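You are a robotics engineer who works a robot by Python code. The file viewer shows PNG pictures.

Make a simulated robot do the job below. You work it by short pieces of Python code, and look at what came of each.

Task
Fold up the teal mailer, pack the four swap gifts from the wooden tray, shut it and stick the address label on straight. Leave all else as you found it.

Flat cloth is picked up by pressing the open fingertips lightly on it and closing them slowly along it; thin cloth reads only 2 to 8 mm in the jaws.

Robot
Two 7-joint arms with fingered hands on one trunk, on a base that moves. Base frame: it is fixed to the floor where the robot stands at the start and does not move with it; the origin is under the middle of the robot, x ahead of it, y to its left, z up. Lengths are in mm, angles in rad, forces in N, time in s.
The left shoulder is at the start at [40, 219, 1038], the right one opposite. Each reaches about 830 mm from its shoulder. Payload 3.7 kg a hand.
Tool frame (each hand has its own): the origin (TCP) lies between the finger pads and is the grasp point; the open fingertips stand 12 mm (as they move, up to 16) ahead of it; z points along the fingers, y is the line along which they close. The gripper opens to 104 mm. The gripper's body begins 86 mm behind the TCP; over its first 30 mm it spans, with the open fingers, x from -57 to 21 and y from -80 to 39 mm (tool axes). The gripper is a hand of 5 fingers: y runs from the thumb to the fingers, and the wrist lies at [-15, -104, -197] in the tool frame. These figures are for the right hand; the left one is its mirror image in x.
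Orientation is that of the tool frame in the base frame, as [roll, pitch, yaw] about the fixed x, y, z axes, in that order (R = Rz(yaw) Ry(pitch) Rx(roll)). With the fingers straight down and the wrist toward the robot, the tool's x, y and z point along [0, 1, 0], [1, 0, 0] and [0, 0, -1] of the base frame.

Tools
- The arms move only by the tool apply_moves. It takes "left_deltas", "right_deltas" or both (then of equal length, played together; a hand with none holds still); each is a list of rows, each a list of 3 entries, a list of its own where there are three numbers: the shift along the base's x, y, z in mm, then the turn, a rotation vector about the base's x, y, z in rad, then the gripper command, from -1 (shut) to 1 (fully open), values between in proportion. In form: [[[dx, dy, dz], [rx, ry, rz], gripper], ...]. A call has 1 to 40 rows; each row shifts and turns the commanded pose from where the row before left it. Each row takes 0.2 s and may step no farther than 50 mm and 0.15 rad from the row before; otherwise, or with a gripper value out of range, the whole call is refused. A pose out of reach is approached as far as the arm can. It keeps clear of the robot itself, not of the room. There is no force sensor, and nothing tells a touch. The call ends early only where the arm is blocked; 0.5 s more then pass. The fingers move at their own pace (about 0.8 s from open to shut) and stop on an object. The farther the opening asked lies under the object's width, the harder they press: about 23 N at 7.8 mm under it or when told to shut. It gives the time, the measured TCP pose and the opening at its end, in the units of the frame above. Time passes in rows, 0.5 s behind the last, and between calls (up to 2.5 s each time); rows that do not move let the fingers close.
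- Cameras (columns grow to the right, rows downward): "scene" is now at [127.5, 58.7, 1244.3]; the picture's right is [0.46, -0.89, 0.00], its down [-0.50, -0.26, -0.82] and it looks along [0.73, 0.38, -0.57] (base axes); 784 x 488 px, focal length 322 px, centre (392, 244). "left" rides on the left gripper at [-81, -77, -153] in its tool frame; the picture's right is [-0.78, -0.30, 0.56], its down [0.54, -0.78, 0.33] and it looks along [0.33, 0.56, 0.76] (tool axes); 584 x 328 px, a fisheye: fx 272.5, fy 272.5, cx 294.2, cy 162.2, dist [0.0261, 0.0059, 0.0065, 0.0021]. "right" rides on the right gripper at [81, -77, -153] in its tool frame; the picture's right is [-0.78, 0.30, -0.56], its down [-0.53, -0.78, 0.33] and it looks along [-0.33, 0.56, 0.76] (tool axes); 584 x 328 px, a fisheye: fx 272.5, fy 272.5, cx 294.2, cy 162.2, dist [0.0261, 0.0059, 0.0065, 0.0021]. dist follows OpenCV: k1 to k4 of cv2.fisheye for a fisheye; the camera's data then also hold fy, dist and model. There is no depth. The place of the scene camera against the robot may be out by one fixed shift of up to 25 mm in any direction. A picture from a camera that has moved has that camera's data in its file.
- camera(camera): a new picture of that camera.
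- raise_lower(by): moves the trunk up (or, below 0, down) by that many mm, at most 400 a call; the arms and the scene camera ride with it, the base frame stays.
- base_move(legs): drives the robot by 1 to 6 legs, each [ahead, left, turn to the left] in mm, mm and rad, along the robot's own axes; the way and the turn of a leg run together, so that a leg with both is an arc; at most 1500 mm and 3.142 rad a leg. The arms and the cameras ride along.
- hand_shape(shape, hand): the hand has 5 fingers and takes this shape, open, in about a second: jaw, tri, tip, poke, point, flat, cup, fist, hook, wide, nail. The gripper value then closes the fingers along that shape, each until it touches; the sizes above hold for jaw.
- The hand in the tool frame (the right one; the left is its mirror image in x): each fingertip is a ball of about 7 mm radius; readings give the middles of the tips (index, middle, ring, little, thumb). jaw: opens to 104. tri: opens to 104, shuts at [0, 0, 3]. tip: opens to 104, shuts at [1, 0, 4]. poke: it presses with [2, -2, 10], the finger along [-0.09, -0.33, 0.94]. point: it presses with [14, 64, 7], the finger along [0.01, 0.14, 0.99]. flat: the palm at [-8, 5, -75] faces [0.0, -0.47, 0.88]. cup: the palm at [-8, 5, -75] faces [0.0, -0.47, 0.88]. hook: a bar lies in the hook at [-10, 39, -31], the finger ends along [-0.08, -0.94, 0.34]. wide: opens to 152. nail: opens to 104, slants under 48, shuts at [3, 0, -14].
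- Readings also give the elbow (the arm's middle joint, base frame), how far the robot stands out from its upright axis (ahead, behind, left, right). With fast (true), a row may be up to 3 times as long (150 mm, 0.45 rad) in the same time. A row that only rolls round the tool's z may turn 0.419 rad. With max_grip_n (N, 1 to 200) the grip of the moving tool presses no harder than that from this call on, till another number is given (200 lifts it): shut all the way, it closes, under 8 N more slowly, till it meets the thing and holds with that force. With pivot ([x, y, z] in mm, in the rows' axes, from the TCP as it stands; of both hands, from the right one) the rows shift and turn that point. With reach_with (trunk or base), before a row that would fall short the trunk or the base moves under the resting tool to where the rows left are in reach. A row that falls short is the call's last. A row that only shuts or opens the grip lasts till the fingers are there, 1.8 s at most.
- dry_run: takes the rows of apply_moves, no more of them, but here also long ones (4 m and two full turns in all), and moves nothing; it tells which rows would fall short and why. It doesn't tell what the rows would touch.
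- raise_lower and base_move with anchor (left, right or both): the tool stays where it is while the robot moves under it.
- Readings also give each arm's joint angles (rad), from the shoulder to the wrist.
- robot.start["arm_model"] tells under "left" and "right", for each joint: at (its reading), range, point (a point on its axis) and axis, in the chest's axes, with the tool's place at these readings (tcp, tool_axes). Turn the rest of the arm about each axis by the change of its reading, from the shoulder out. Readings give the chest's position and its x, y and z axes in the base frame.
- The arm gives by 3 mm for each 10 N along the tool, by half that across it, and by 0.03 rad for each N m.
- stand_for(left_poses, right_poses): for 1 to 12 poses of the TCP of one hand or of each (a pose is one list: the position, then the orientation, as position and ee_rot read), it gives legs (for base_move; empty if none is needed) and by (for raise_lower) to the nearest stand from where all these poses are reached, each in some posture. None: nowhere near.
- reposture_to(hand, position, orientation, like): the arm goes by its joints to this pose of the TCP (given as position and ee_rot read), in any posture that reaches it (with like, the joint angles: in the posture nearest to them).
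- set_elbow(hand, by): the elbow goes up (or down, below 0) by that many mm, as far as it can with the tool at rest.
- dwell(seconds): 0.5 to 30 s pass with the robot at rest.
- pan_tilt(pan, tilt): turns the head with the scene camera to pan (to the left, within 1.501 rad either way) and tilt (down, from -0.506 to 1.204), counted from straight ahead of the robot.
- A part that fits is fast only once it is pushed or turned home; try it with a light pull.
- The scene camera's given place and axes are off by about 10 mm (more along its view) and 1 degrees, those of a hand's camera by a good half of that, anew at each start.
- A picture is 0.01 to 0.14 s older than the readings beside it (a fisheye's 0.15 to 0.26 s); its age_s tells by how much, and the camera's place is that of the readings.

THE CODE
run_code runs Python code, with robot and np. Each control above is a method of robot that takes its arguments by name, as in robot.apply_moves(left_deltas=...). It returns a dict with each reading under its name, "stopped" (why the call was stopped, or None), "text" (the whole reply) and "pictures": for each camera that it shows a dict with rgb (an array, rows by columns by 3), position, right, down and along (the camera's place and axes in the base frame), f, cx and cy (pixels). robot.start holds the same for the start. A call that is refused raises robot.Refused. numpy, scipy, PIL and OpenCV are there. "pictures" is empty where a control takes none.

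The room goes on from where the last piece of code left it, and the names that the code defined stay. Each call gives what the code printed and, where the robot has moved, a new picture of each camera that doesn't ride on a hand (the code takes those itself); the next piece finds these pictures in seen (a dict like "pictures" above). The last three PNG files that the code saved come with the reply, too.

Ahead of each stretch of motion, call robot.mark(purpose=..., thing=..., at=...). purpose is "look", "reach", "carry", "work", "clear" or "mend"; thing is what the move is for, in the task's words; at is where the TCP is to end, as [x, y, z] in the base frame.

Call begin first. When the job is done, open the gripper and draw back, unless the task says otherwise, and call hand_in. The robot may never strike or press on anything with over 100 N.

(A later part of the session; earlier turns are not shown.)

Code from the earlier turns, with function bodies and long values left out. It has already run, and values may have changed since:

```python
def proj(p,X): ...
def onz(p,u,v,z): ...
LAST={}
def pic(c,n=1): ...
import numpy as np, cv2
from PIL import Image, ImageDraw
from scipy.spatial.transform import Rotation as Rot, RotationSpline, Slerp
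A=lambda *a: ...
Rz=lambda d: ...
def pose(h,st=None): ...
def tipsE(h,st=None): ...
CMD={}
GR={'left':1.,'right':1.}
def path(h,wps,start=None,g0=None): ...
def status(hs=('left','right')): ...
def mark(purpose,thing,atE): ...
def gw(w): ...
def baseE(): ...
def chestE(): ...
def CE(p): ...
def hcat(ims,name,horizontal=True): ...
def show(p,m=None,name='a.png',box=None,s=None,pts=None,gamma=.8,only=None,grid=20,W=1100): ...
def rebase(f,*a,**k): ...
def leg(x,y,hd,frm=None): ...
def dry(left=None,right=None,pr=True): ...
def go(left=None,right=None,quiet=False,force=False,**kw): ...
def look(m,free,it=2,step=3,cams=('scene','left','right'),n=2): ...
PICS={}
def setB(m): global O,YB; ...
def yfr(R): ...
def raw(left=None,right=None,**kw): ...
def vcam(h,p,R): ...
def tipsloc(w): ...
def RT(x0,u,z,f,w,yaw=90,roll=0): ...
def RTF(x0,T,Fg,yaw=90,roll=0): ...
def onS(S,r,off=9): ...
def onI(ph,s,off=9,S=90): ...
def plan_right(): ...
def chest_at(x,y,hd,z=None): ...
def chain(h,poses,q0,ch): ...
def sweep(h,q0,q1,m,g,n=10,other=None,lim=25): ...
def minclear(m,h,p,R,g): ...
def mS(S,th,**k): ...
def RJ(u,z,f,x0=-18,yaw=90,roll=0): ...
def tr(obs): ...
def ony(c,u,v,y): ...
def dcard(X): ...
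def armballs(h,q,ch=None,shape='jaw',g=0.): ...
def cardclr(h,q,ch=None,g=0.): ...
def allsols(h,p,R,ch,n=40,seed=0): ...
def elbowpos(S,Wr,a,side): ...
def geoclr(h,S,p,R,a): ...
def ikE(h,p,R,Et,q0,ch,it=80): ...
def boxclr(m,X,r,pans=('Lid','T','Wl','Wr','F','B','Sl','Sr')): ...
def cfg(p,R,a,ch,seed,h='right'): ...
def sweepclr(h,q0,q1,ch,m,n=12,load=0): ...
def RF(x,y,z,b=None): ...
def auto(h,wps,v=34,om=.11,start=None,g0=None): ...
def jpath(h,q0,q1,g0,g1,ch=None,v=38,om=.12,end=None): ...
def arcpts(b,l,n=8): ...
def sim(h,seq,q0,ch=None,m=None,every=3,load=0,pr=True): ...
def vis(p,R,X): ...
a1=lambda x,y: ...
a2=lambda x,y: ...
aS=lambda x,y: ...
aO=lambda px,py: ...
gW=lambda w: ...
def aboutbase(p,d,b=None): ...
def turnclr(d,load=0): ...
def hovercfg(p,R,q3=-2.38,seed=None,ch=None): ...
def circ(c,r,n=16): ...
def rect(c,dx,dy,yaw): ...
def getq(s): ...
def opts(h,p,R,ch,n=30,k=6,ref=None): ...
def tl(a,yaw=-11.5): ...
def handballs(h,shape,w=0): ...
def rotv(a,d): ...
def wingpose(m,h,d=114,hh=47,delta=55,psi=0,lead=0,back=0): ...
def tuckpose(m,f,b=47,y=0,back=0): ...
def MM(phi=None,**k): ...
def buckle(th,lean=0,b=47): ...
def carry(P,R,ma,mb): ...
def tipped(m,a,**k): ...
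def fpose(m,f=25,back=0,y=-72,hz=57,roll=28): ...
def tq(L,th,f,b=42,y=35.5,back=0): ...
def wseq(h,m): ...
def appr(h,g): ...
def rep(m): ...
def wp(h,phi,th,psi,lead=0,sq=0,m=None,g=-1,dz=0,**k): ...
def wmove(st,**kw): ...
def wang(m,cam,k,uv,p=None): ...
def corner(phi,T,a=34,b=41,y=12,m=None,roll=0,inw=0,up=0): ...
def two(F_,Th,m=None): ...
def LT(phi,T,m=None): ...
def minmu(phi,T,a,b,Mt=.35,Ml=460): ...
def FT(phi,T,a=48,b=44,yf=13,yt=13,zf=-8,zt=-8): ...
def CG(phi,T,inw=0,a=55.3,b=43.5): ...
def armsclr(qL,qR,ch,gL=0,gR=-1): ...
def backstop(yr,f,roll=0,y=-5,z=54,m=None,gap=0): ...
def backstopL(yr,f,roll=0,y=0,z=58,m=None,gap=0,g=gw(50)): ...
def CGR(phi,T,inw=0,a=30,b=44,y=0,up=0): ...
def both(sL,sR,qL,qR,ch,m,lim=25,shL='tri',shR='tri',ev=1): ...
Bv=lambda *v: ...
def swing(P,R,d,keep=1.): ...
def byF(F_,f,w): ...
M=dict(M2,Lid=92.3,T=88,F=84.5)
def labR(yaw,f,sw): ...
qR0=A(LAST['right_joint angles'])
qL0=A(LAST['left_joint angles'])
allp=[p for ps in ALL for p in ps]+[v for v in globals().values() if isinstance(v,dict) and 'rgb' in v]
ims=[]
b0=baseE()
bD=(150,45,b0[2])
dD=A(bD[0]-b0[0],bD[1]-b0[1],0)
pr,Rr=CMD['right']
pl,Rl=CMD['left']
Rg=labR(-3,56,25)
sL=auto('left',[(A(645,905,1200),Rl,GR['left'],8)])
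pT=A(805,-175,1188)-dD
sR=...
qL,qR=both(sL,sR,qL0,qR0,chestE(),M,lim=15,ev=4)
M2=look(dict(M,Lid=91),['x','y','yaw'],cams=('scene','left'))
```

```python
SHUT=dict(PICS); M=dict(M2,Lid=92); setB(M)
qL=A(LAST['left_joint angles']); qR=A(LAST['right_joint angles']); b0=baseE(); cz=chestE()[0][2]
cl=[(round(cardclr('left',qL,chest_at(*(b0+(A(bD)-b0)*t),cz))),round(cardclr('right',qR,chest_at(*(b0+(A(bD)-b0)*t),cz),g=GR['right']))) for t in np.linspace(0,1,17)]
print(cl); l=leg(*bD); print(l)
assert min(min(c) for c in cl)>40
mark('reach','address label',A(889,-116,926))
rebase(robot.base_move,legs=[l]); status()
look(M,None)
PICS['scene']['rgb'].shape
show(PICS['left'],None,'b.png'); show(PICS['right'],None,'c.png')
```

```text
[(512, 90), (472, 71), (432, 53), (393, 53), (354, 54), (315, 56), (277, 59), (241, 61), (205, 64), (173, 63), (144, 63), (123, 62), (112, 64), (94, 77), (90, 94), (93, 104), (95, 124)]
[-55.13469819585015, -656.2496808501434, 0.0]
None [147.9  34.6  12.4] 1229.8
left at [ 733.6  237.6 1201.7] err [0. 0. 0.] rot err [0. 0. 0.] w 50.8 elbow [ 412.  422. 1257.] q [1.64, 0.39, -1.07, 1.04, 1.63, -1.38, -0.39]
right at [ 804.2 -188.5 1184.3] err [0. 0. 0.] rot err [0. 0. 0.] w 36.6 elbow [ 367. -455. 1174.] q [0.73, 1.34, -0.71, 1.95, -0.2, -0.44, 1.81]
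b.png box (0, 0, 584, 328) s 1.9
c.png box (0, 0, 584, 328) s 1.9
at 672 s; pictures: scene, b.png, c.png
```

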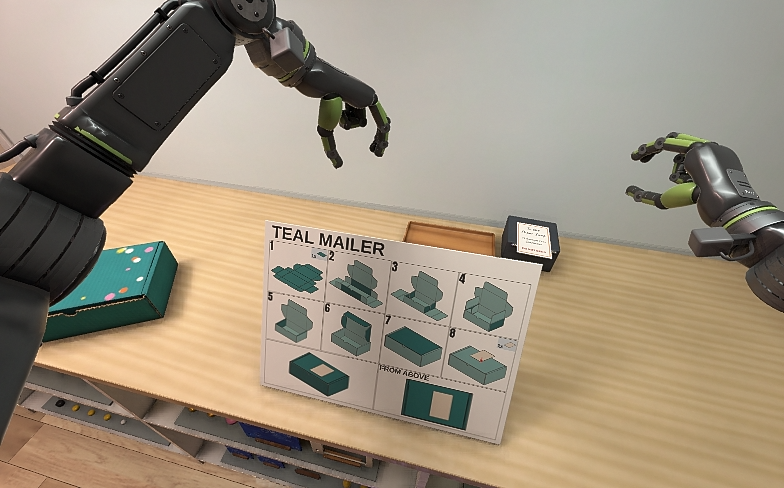

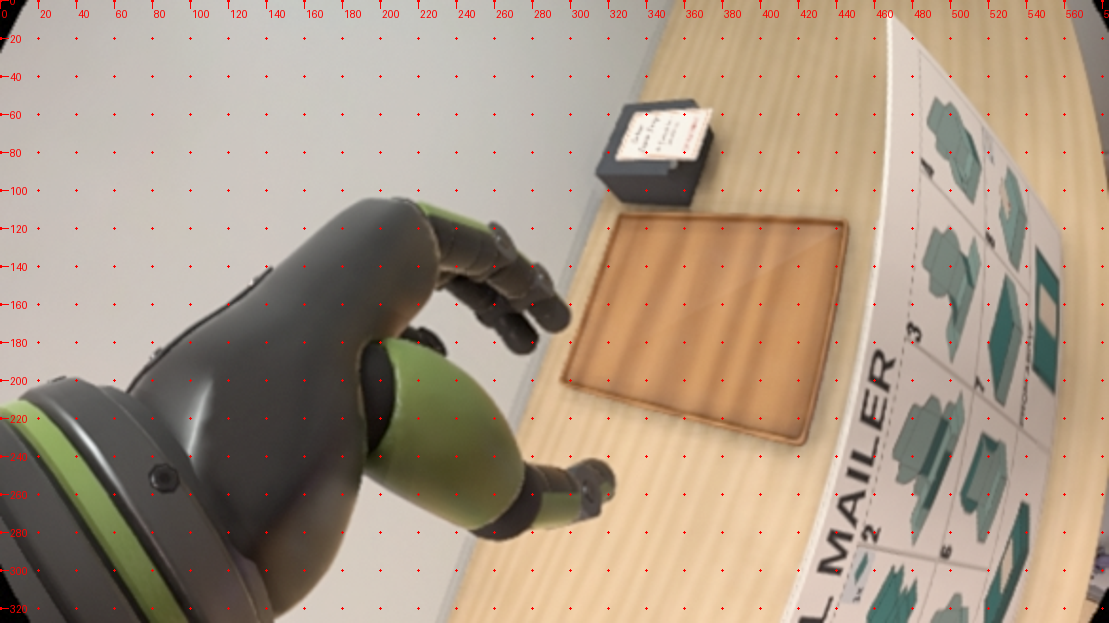

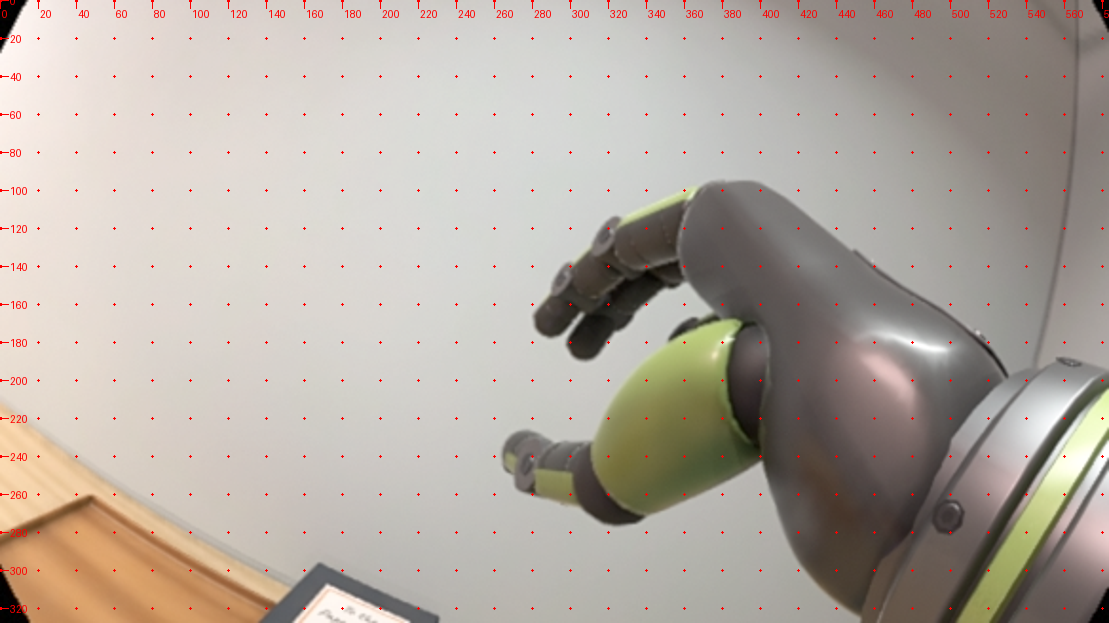

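```python
ps_=pic('scene',4); pl_=pic('left',4); D1=dict(scene=ps_,left=pl_,right=PICS['right'])
LC=A([(879,-79,926),(875,-153,926),(989,-162,926),(993,-86,926)])
show(ps_,None,'a.png',box=(490,205,570,280),pts=LC,grid=10,gamma=.9); show(pl_,None,'b.png',box=(305,40,385,115),pts=LC,grid=10,gamma=.9)
show(ps_,None,'c.png',box=(375,355,505,445),grid=10)
```

```text
a.png box (490, 205, 570, 280) s 11.7
b.png box (305, 40, 385, 115) s 11.7
c.png box (375, 355, 505, 445) s 8.5
at 672 s; pictures: a.png, b.png, c.png
```

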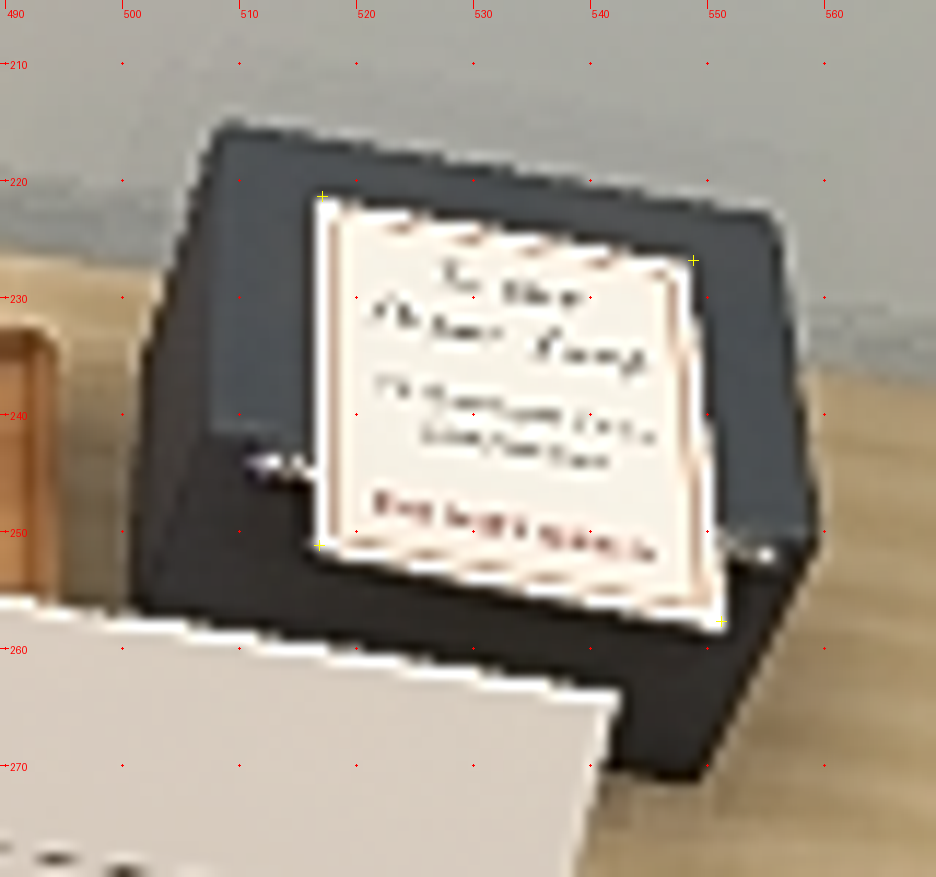

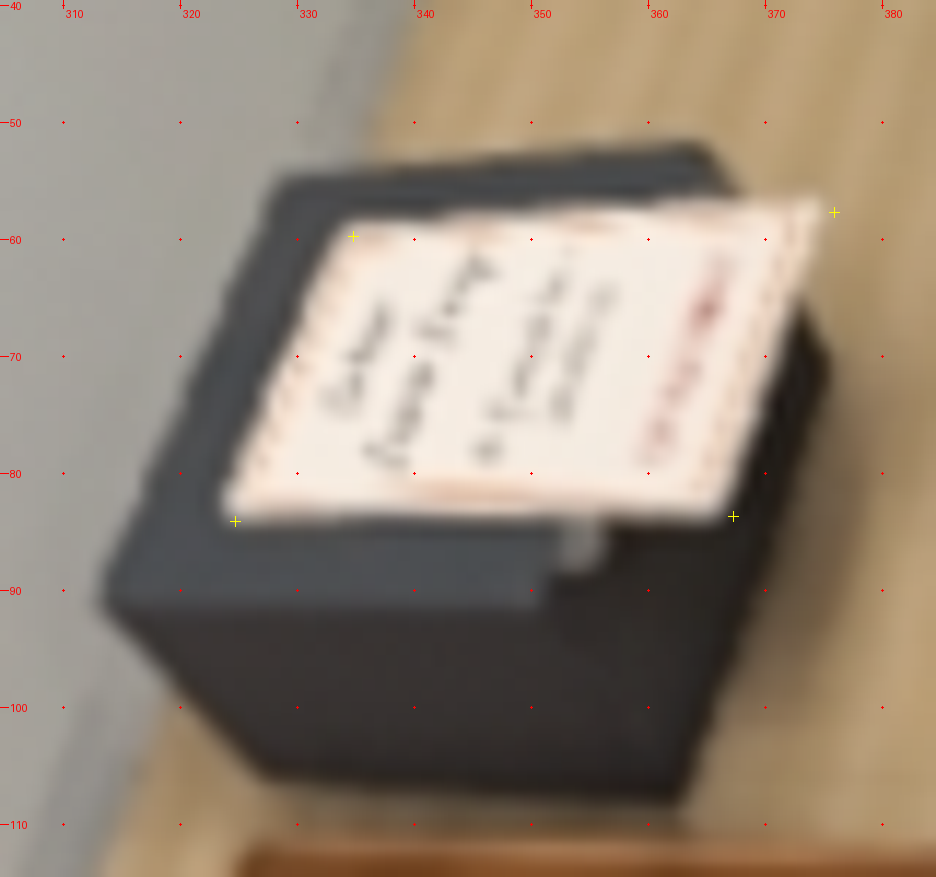

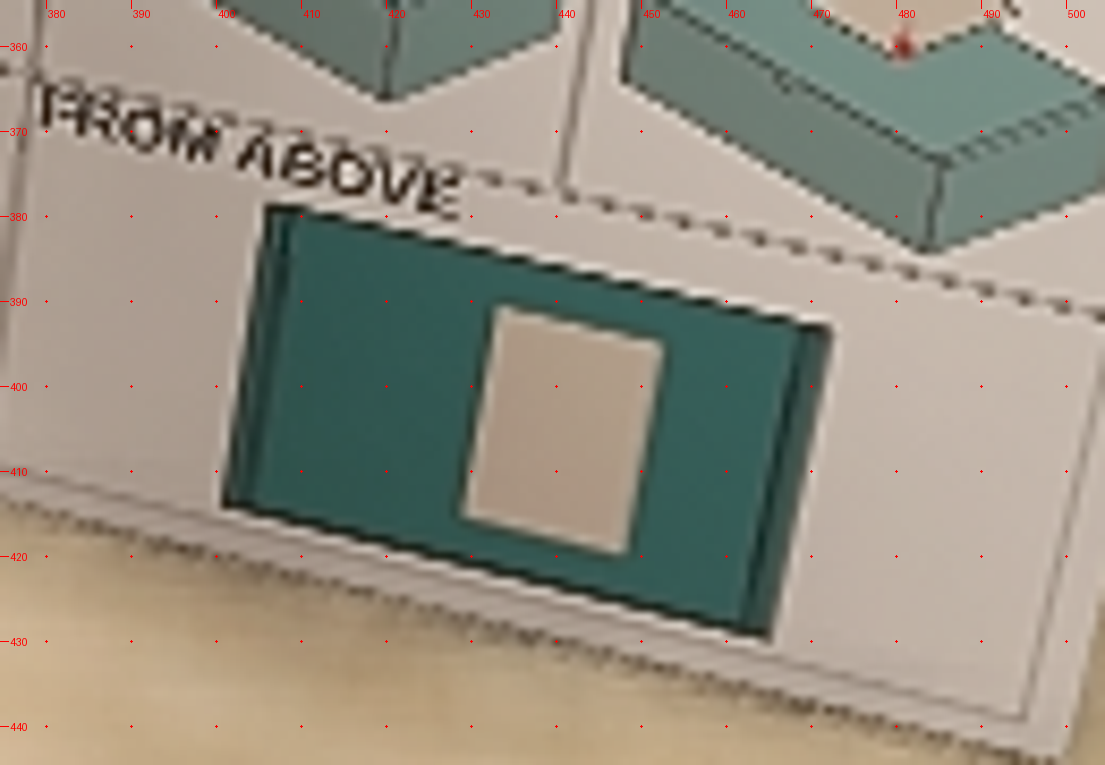

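```python
Hh=cv2.getPerspectiveTransform(np.float32([(405.8,378.7),(472.3,393.2),(465,429.9),(400.7,414)]),np.float32([(83.5,128.3),(83.5,-128.3),(-83.5,-128.3),(-83.5,128.3)]))
q=cv2.perspectiveTransform(np.float32([[(432.9,390.4),(452.6,395),(448.1,420),(428.8,415.2)]]),Hh)[0]; print(q.round(1),q.mean(0))
cs,cl_=CE(ps_),CE(pl_)
S_=[(516.3,252),(551.6,258.8),(548.6,227.2),(516.4,221.4),(511,244),(507.5,241.3),(508.5,215.2)]; L_=[(366.3,84),(375,56.4),(333.6,58.6),(323.3,83.8),(354.5,88),(351,91.3),(313,91)]
for a,b in zip(S_,L_): print(tr([(cs,*a),(cl_,*b)]))
print(onz(cl_,362.5,108.3,850),onz(cl_,327,106,850),onz(cl_,375.5,71,850),onz(cs,549,271.5,850))
```

```text
[[ 58.1  16.9]
 [ 57.2 -59.1]
 [-57.7 -59.4]
 [-57.2  16.7]] [  0.1 -21.2]
(array([882.3, -79.9, 921.9]), [[0.4, -0.5], [0.4, 0.5]])
(array([ 877.1, -156.4,  923.8]), [[0.8, -0.9], [0.7, 0.9]])
(array([ 990.6, -163.1,  926.4]), [[0.7, -0.9], [0.7, 0.8]])
(array([995.8, -85.7, 925.6]), [[0.5, -0.6], [0.5, 0.6]])
(array([907.8, -69.5, 922.6]), [[0.6, -0.6], [0.5, 0.7]])
(array([914.5, -61.2, 923. ]), [[0.4, -0.4], [0.4, 0.5]])
(array([1021.3,  -67.8,  923.3]), [[0.5, -0.6], [0.5, 0.6]])
[920.9 -65.  850. ] [1027.7  -73.1  850. ] [ 913.1 -179.4  850. ] [ 909.5 -176.9  850. ]
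at 672 s; pictures: none, as the robot has not moved
```

```python
Rg=labR(-3.3,56,25); ul=Rz(-3.3)@A(1,0,0)
LF=A(879.7,-118,923.3); pgc=LF+ul*13; pg=pgc-Rg[:,2]*3.5
pre=pg-ul*42+A(0,0,2)
s=auto('right',[(A(825,-182,1085),Rg,None),(A(840,-135,965),Rg,None),(pre,Rg,None,3)],v=38)
q,w=sim('right',s,LAST['right_joint angles'],chestE(),every=2)
X,r=armballs('right',q,chestE(),g=GR['right']); print('low',(X[:,2]-r).min(),(X[:,2]-r).argmin())
assert w[0]>45
go(right=s)
pr_=pic('right',4); D2=dict(right=pr_,scene=pic('scene',2))
LC=A([(882.3,-79.9,922.5),(877.1,-156.4,923.5),(990.6,-163.1,926),(995.8,-85.7,926)])
show(pr_,None,'b.png',pts=LC); show(pr_,None,'c.png',box=(190,130,370,270),pts=LC,grid=10)
```

```text
1 [ 819. -185. 1117.] elb [ 375. -443. 1127.] q [0.52, 1.2, -0.62, 1.85, -0.52, -0.41, 1.98] m 0.67 j4 card 93@98 box 999 
3 [ 830. -174. 1052.] elb [ 374. -414. 1071.] q [0.38, 1.01, -0.53, 1.72, -0.8, -0.34, 2.08] m 0.79 j4 card 73@98 box 999 
5 [ 837. -146.  988.] elb [ 368. -363. 1009.] q [0.3, 0.76, -0.41, 1.58, -1.14, -0.24, 2.16] m 0.84 j7 card 57@98 box 999 
7 [ 843. -128.  949.] elb [ 362. -316.  973.] q [0.27, 0.57, -0.3, 1.45, -1.64, -0.14, 2.48] m 0.52 j7 card 60@98 box 999 
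9 [ 848. -118.  927.] elb [ 375. -318.  981.] q [0.33, 0.59, -0.44, 1.37, -1.78, -0.25, 2.68] m 0.32 j7 card 68@98 box 999 
worst card 57 box 999
low 885.1527172376002 97
right at [ 848.1 -116.   927.8] err [0.  1.7 0.7] rot err [-0.  0.  0.] w 36.6 elbow [ 344. -217.  936.] q [0.26, 0.22, 0.1, 1.37, -1.32, 0.22, 1.76]
b.png box (0, 0, 584, 328) s 1.9
c.png box (190, 130, 370, 270) s 6.1
at 675 s; pictures: scene, b.png, c.png
```

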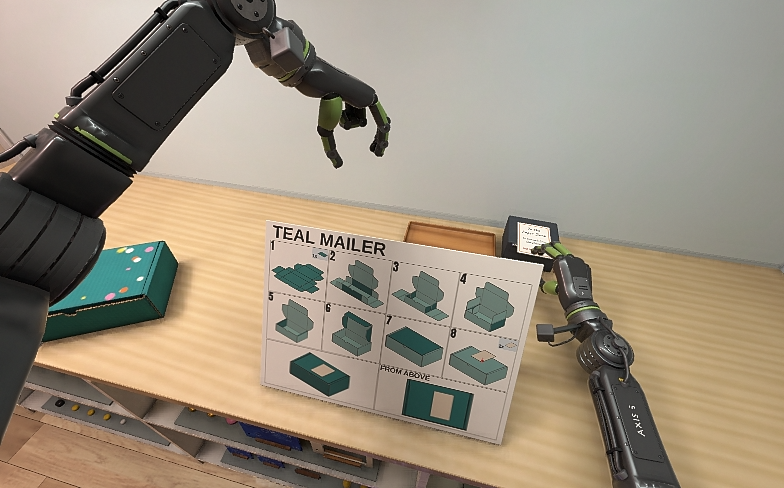

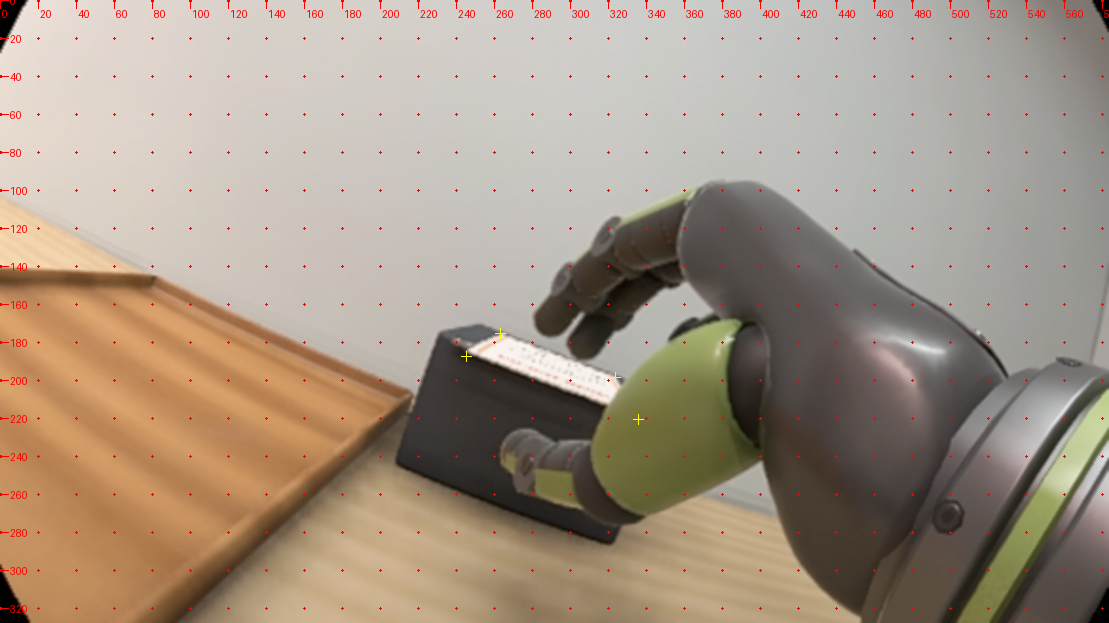

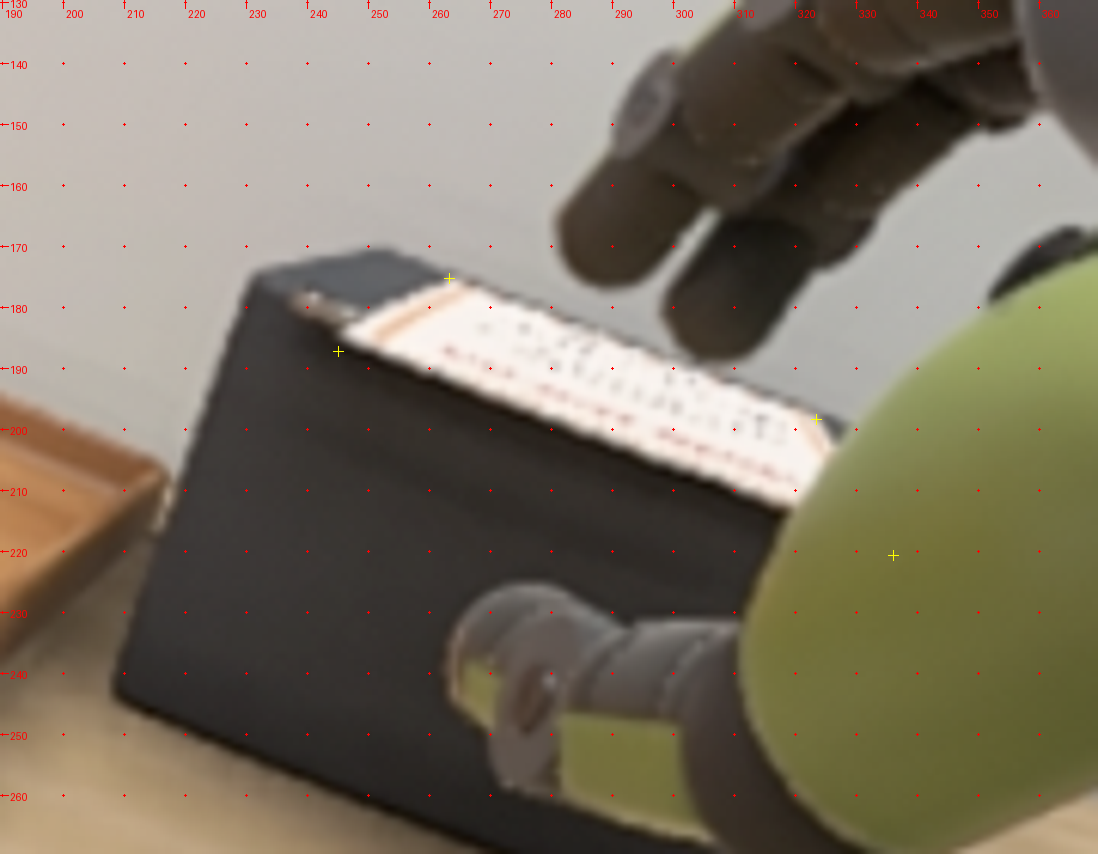

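```python
print(tr([(cs,*S_[0]),(cl_,*L_[0]),(CE(pr_),244.8,184.8)]),tr([(cs,*S_[3]),(cl_,*L_[3]),(CE(pr_),262.5,175.3)]))
LF=A(879.5,-118.3,924.6); pgc=LF+ul*13.5; pg=pgc-Rg[:,2]*3.5
s=path('right',[(pg-ul*12,Rg,gw(30),2),(pg,Rg,gw(24),2)])+[(pg,Rg,gw(12)),(pg,Rg,-1.),(pg,Rg,-1.)]
mark('reach','address label',pg)
go(right=s,max_grip_n=14)
pr_=pic('right',3); pl_=pic('left',3); ps_=pic('scene',3); D3=dict(right=pr_,left=pl_,scene=ps_)
print(((tipsE('right')-pose('right')[0])@pose('right')[1]).round(1))
show(pr_,None,'a.png',box=(190,130,370,270),grid=10); show(pl_,None,'b.png',box=(305,30,405,115),grid=10,gamma=.9); show(ps_,None,'c.png',box=(490,205,590,290),grid=10,gamma=.9)
```

```text
(array([880.9, -79. , 923.9]), [[0.3, -0.7], [0.5, 0.3], [-0.4, 0.6]]) (array([995.5, -85.3, 925.8]), [[0.3, -0.6], [0.5, 0.6], [0.3, -0.0]])
right at [ 890.1 -119.   929.9] err [-0.1  1.4  3.5] rot err [-0.1 -0.3  0. ] w 8.4 elbow [ 386. -195.  954.] q [0.42, 0.17, 0.18, 1.16, -1.26, 0.32, 1.59]
[[  7.2   7.    1.5]
 [ -8.2  10.1   3. ]
 [-24.9  -5.8 -63.3]
 [-35.6  -6.6 -67.4]
 [  0.7  -4.8  -0.2]]
a.png box (190, 130, 370, 270) s 6.1
b.png box (305, 30, 405, 115) s 10.4
c.png box (490, 205, 590, 290) s 10.4
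at 678 s; pictures: scene, a.png, b.png, c.png
```

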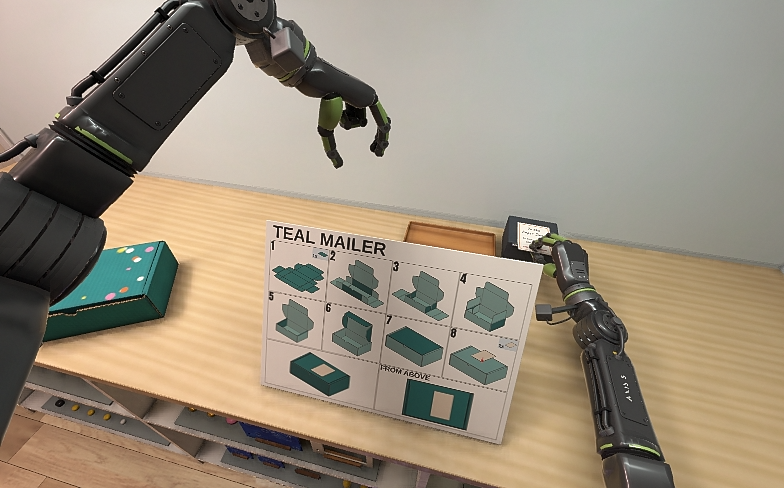

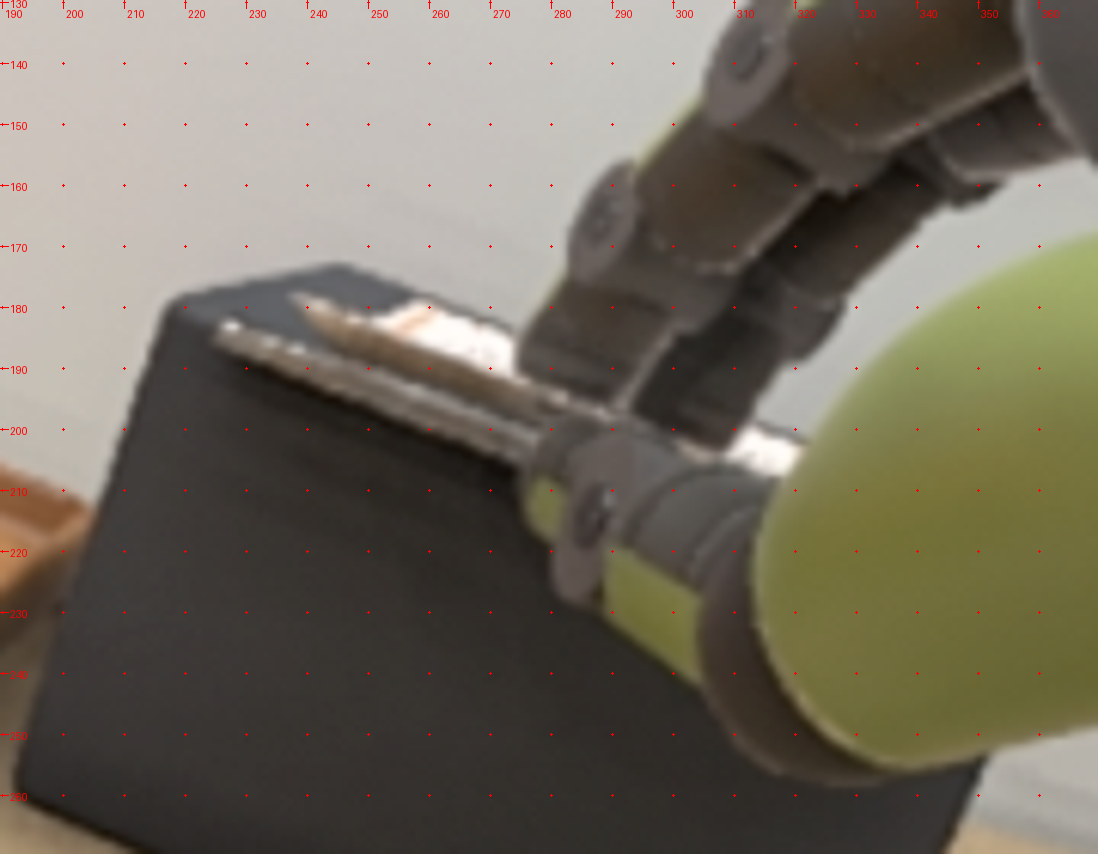

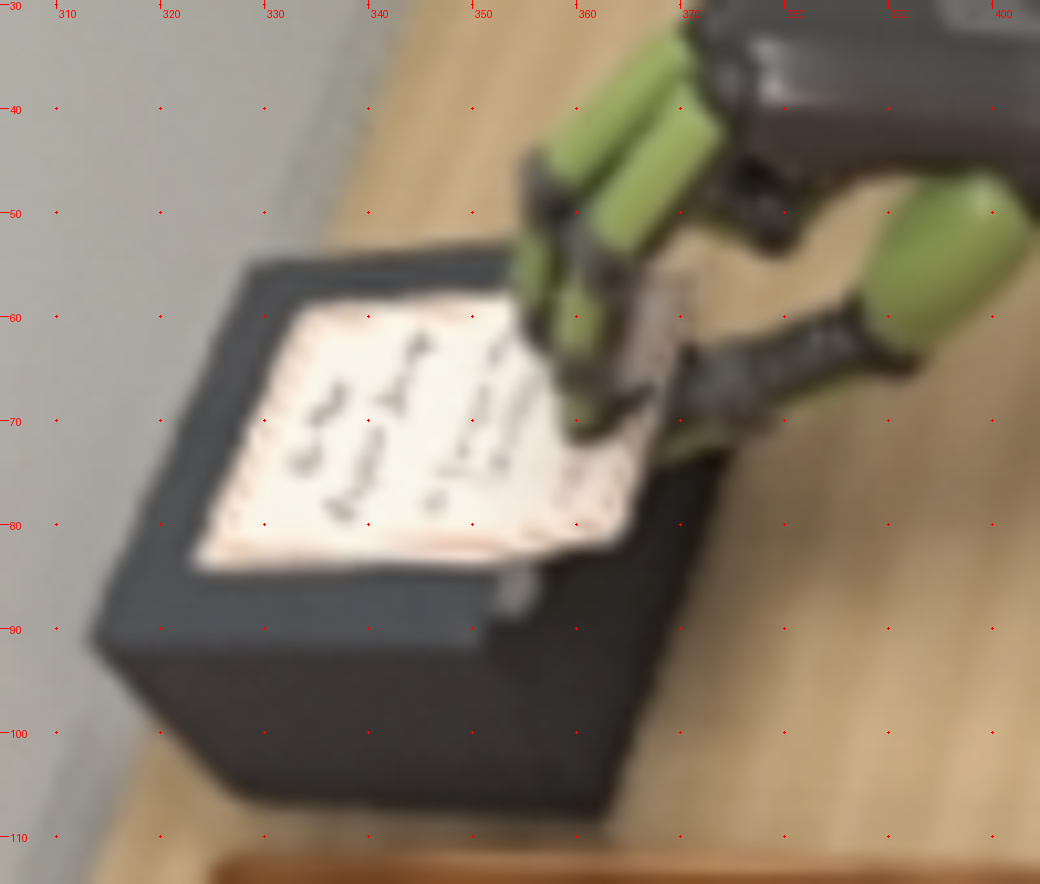

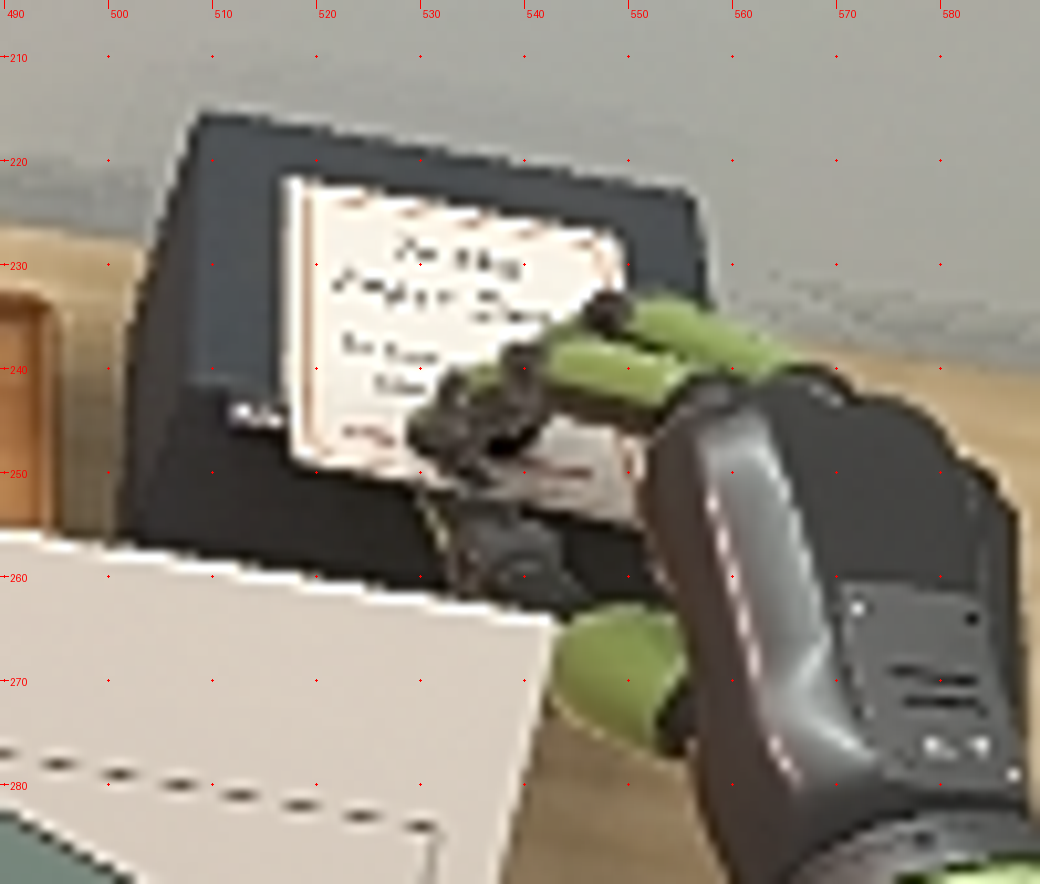

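```python
s=path('right',[(pg+ul*1.5+A(0,0,9),Rg,-1.,2),(pg+ul*9+A(0,0,32),Rg,-1.,3),(pg+ul*19+A(0,0,62),Rg,-1.,3)])
mark('carry','address label',s[-1][0])
go(right=s)
def labpics(n=3,hw=(95,50,50)):
    P={c:pic(c,n) for c in('right','left','scene')}; X=pose('right')[0]+A(35,0,-25)
    for (c,p),nm,h_ in zip(P.items(),'abc',hw):
        uv=proj(CE(p),X[None])[0]; H_,W_=p['rgb'].shape[:2]
        show(p,None,nm+'.png',box=(int(max(0,uv[0]-h_)),int(max(0,uv[1]-h_*.85)),int(min(W_,uv[0]+h_)),int(min(H_,uv[1]+h_*.85))),grid=10,gamma=.9)
    print(((tipsE('right')-pose('right')[0])@pose('right')[1]).round(1)); return P
D4=labpics()
```

```text
right at [ 909.4 -119.1  988.2] err [ 0.2  2.4 -0.2] rot err [0.1 0.1 0. ] w 4.2 elbow [ 413. -270.  984.] q [0.5, 0.45, -0.21, 1.24, -1.46, 0.04, 2.2]
a.png box (184, 143, 374, 305) s 5.4
b.png box (288, 18, 388, 103) s 10.4
c.png box (488, 180, 588, 265) s 10.4
[[  8.1   6.2   3.3]
 [ -9.3   7.2   2.8]
 [-25.7  -4.4 -66.4]
 [-37.4  -5.1 -70.2]
 [  0.5  -4.6   1.1]]
at 680 s; pictures: scene, a.png, b.png, c.png
```

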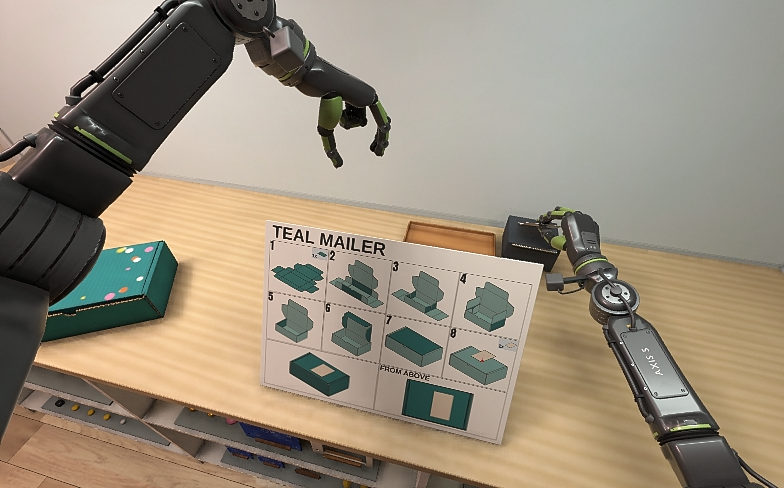

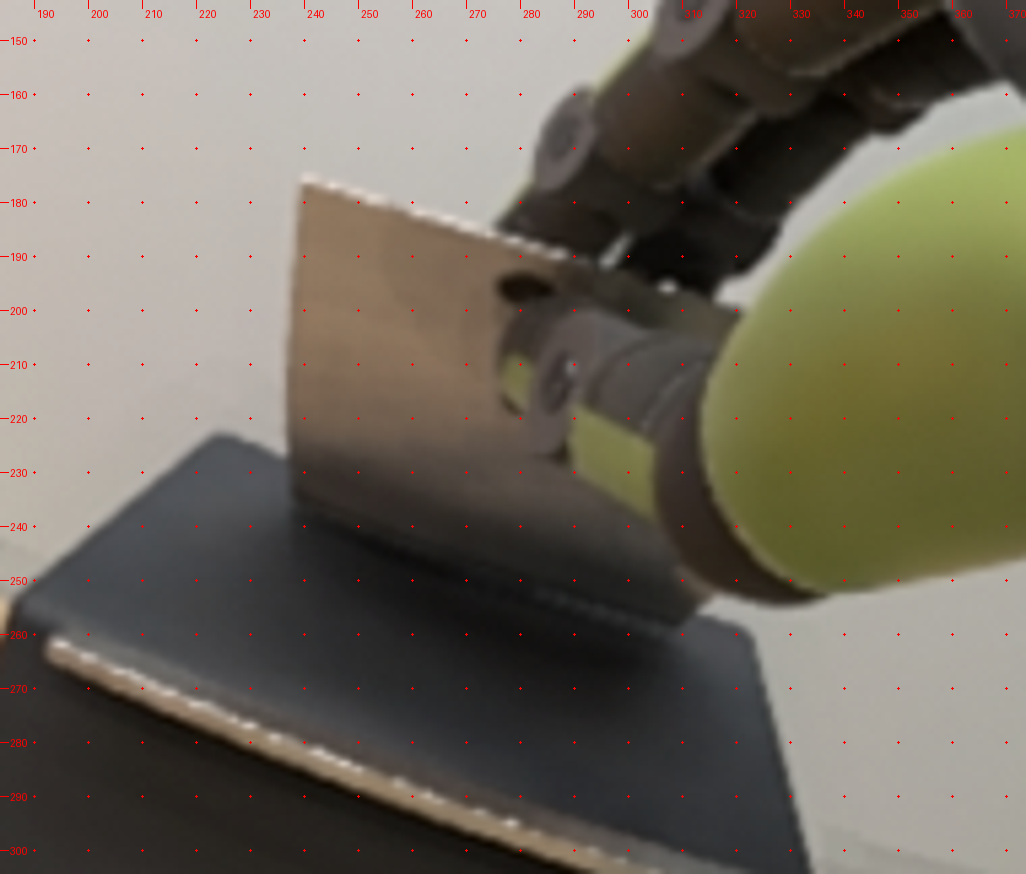

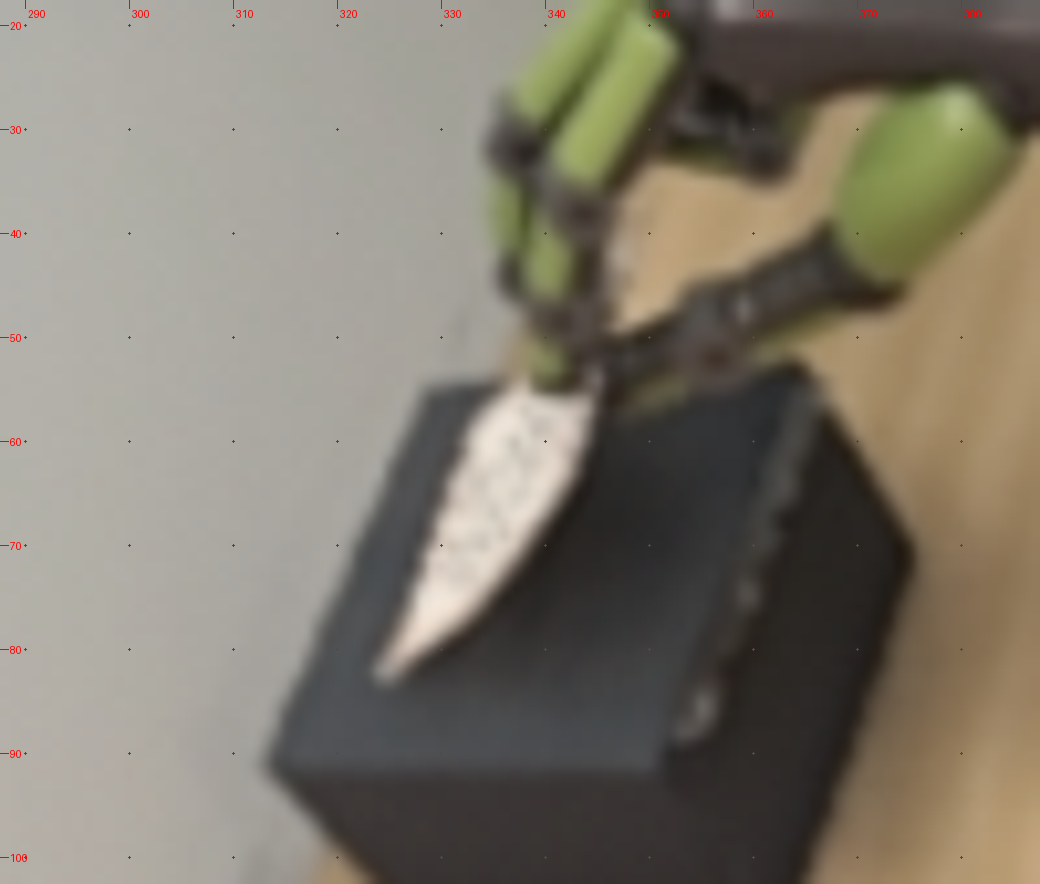

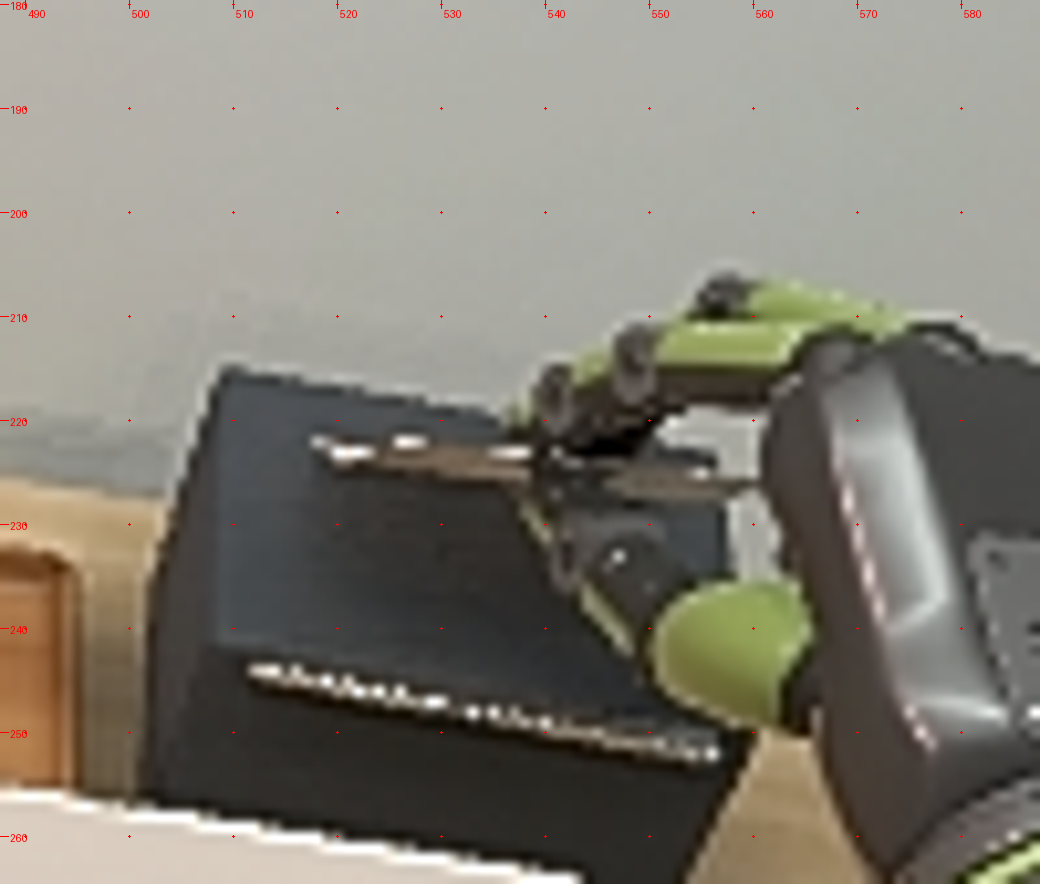

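```python
p0=CMD['right'][0]
s=path('right',[(p0+ul*7+A(0,0,18),Rg,-1.,2),(p0+ul*10+A(0,0,45),Rg,-1.,2),(p0+ul*8+A(0,-3,70),Rg,-1.,2)])
sim('right',s,LAST['right_joint angles'],chestE(),every=6)
go(right=s)
D5=labpics(hw=(110,55,50))
```

```text
5 [ 917. -125. 1058.] elb [ 452. -349. 1073.] q [0.77, 0.8, -0.79, 1.36, -0.83, -0.27, 2.08] m 0.92 j7 card 67@98 box 999 
worst card 67 box 999
right at [ 917.8 -125.5 1058.2] err [ 0.6 -0.5 -0.2] rot err [ 0.   0.2 -0.1] w 4.5 elbow [ 448. -345. 1072.] q [0.77, 0.8, -0.77, 1.36, -0.8, -0.26, 2.05]
a.png box (169, 132, 389, 319) s 4.7
b.png box (264, 0, 374, 84) s 10.0
c.png box (500, 154, 600, 239) s 10.4
[[  8.1   6.2   3.3]
 [ -9.3   7.2   2.8]
 [-25.7  -4.4 -66.4]
 [-37.4  -5.1 -70.2]
 [  0.5  -4.6   1.1]]
at 682 s; pictures: scene, a.png, b.png, c.png
```

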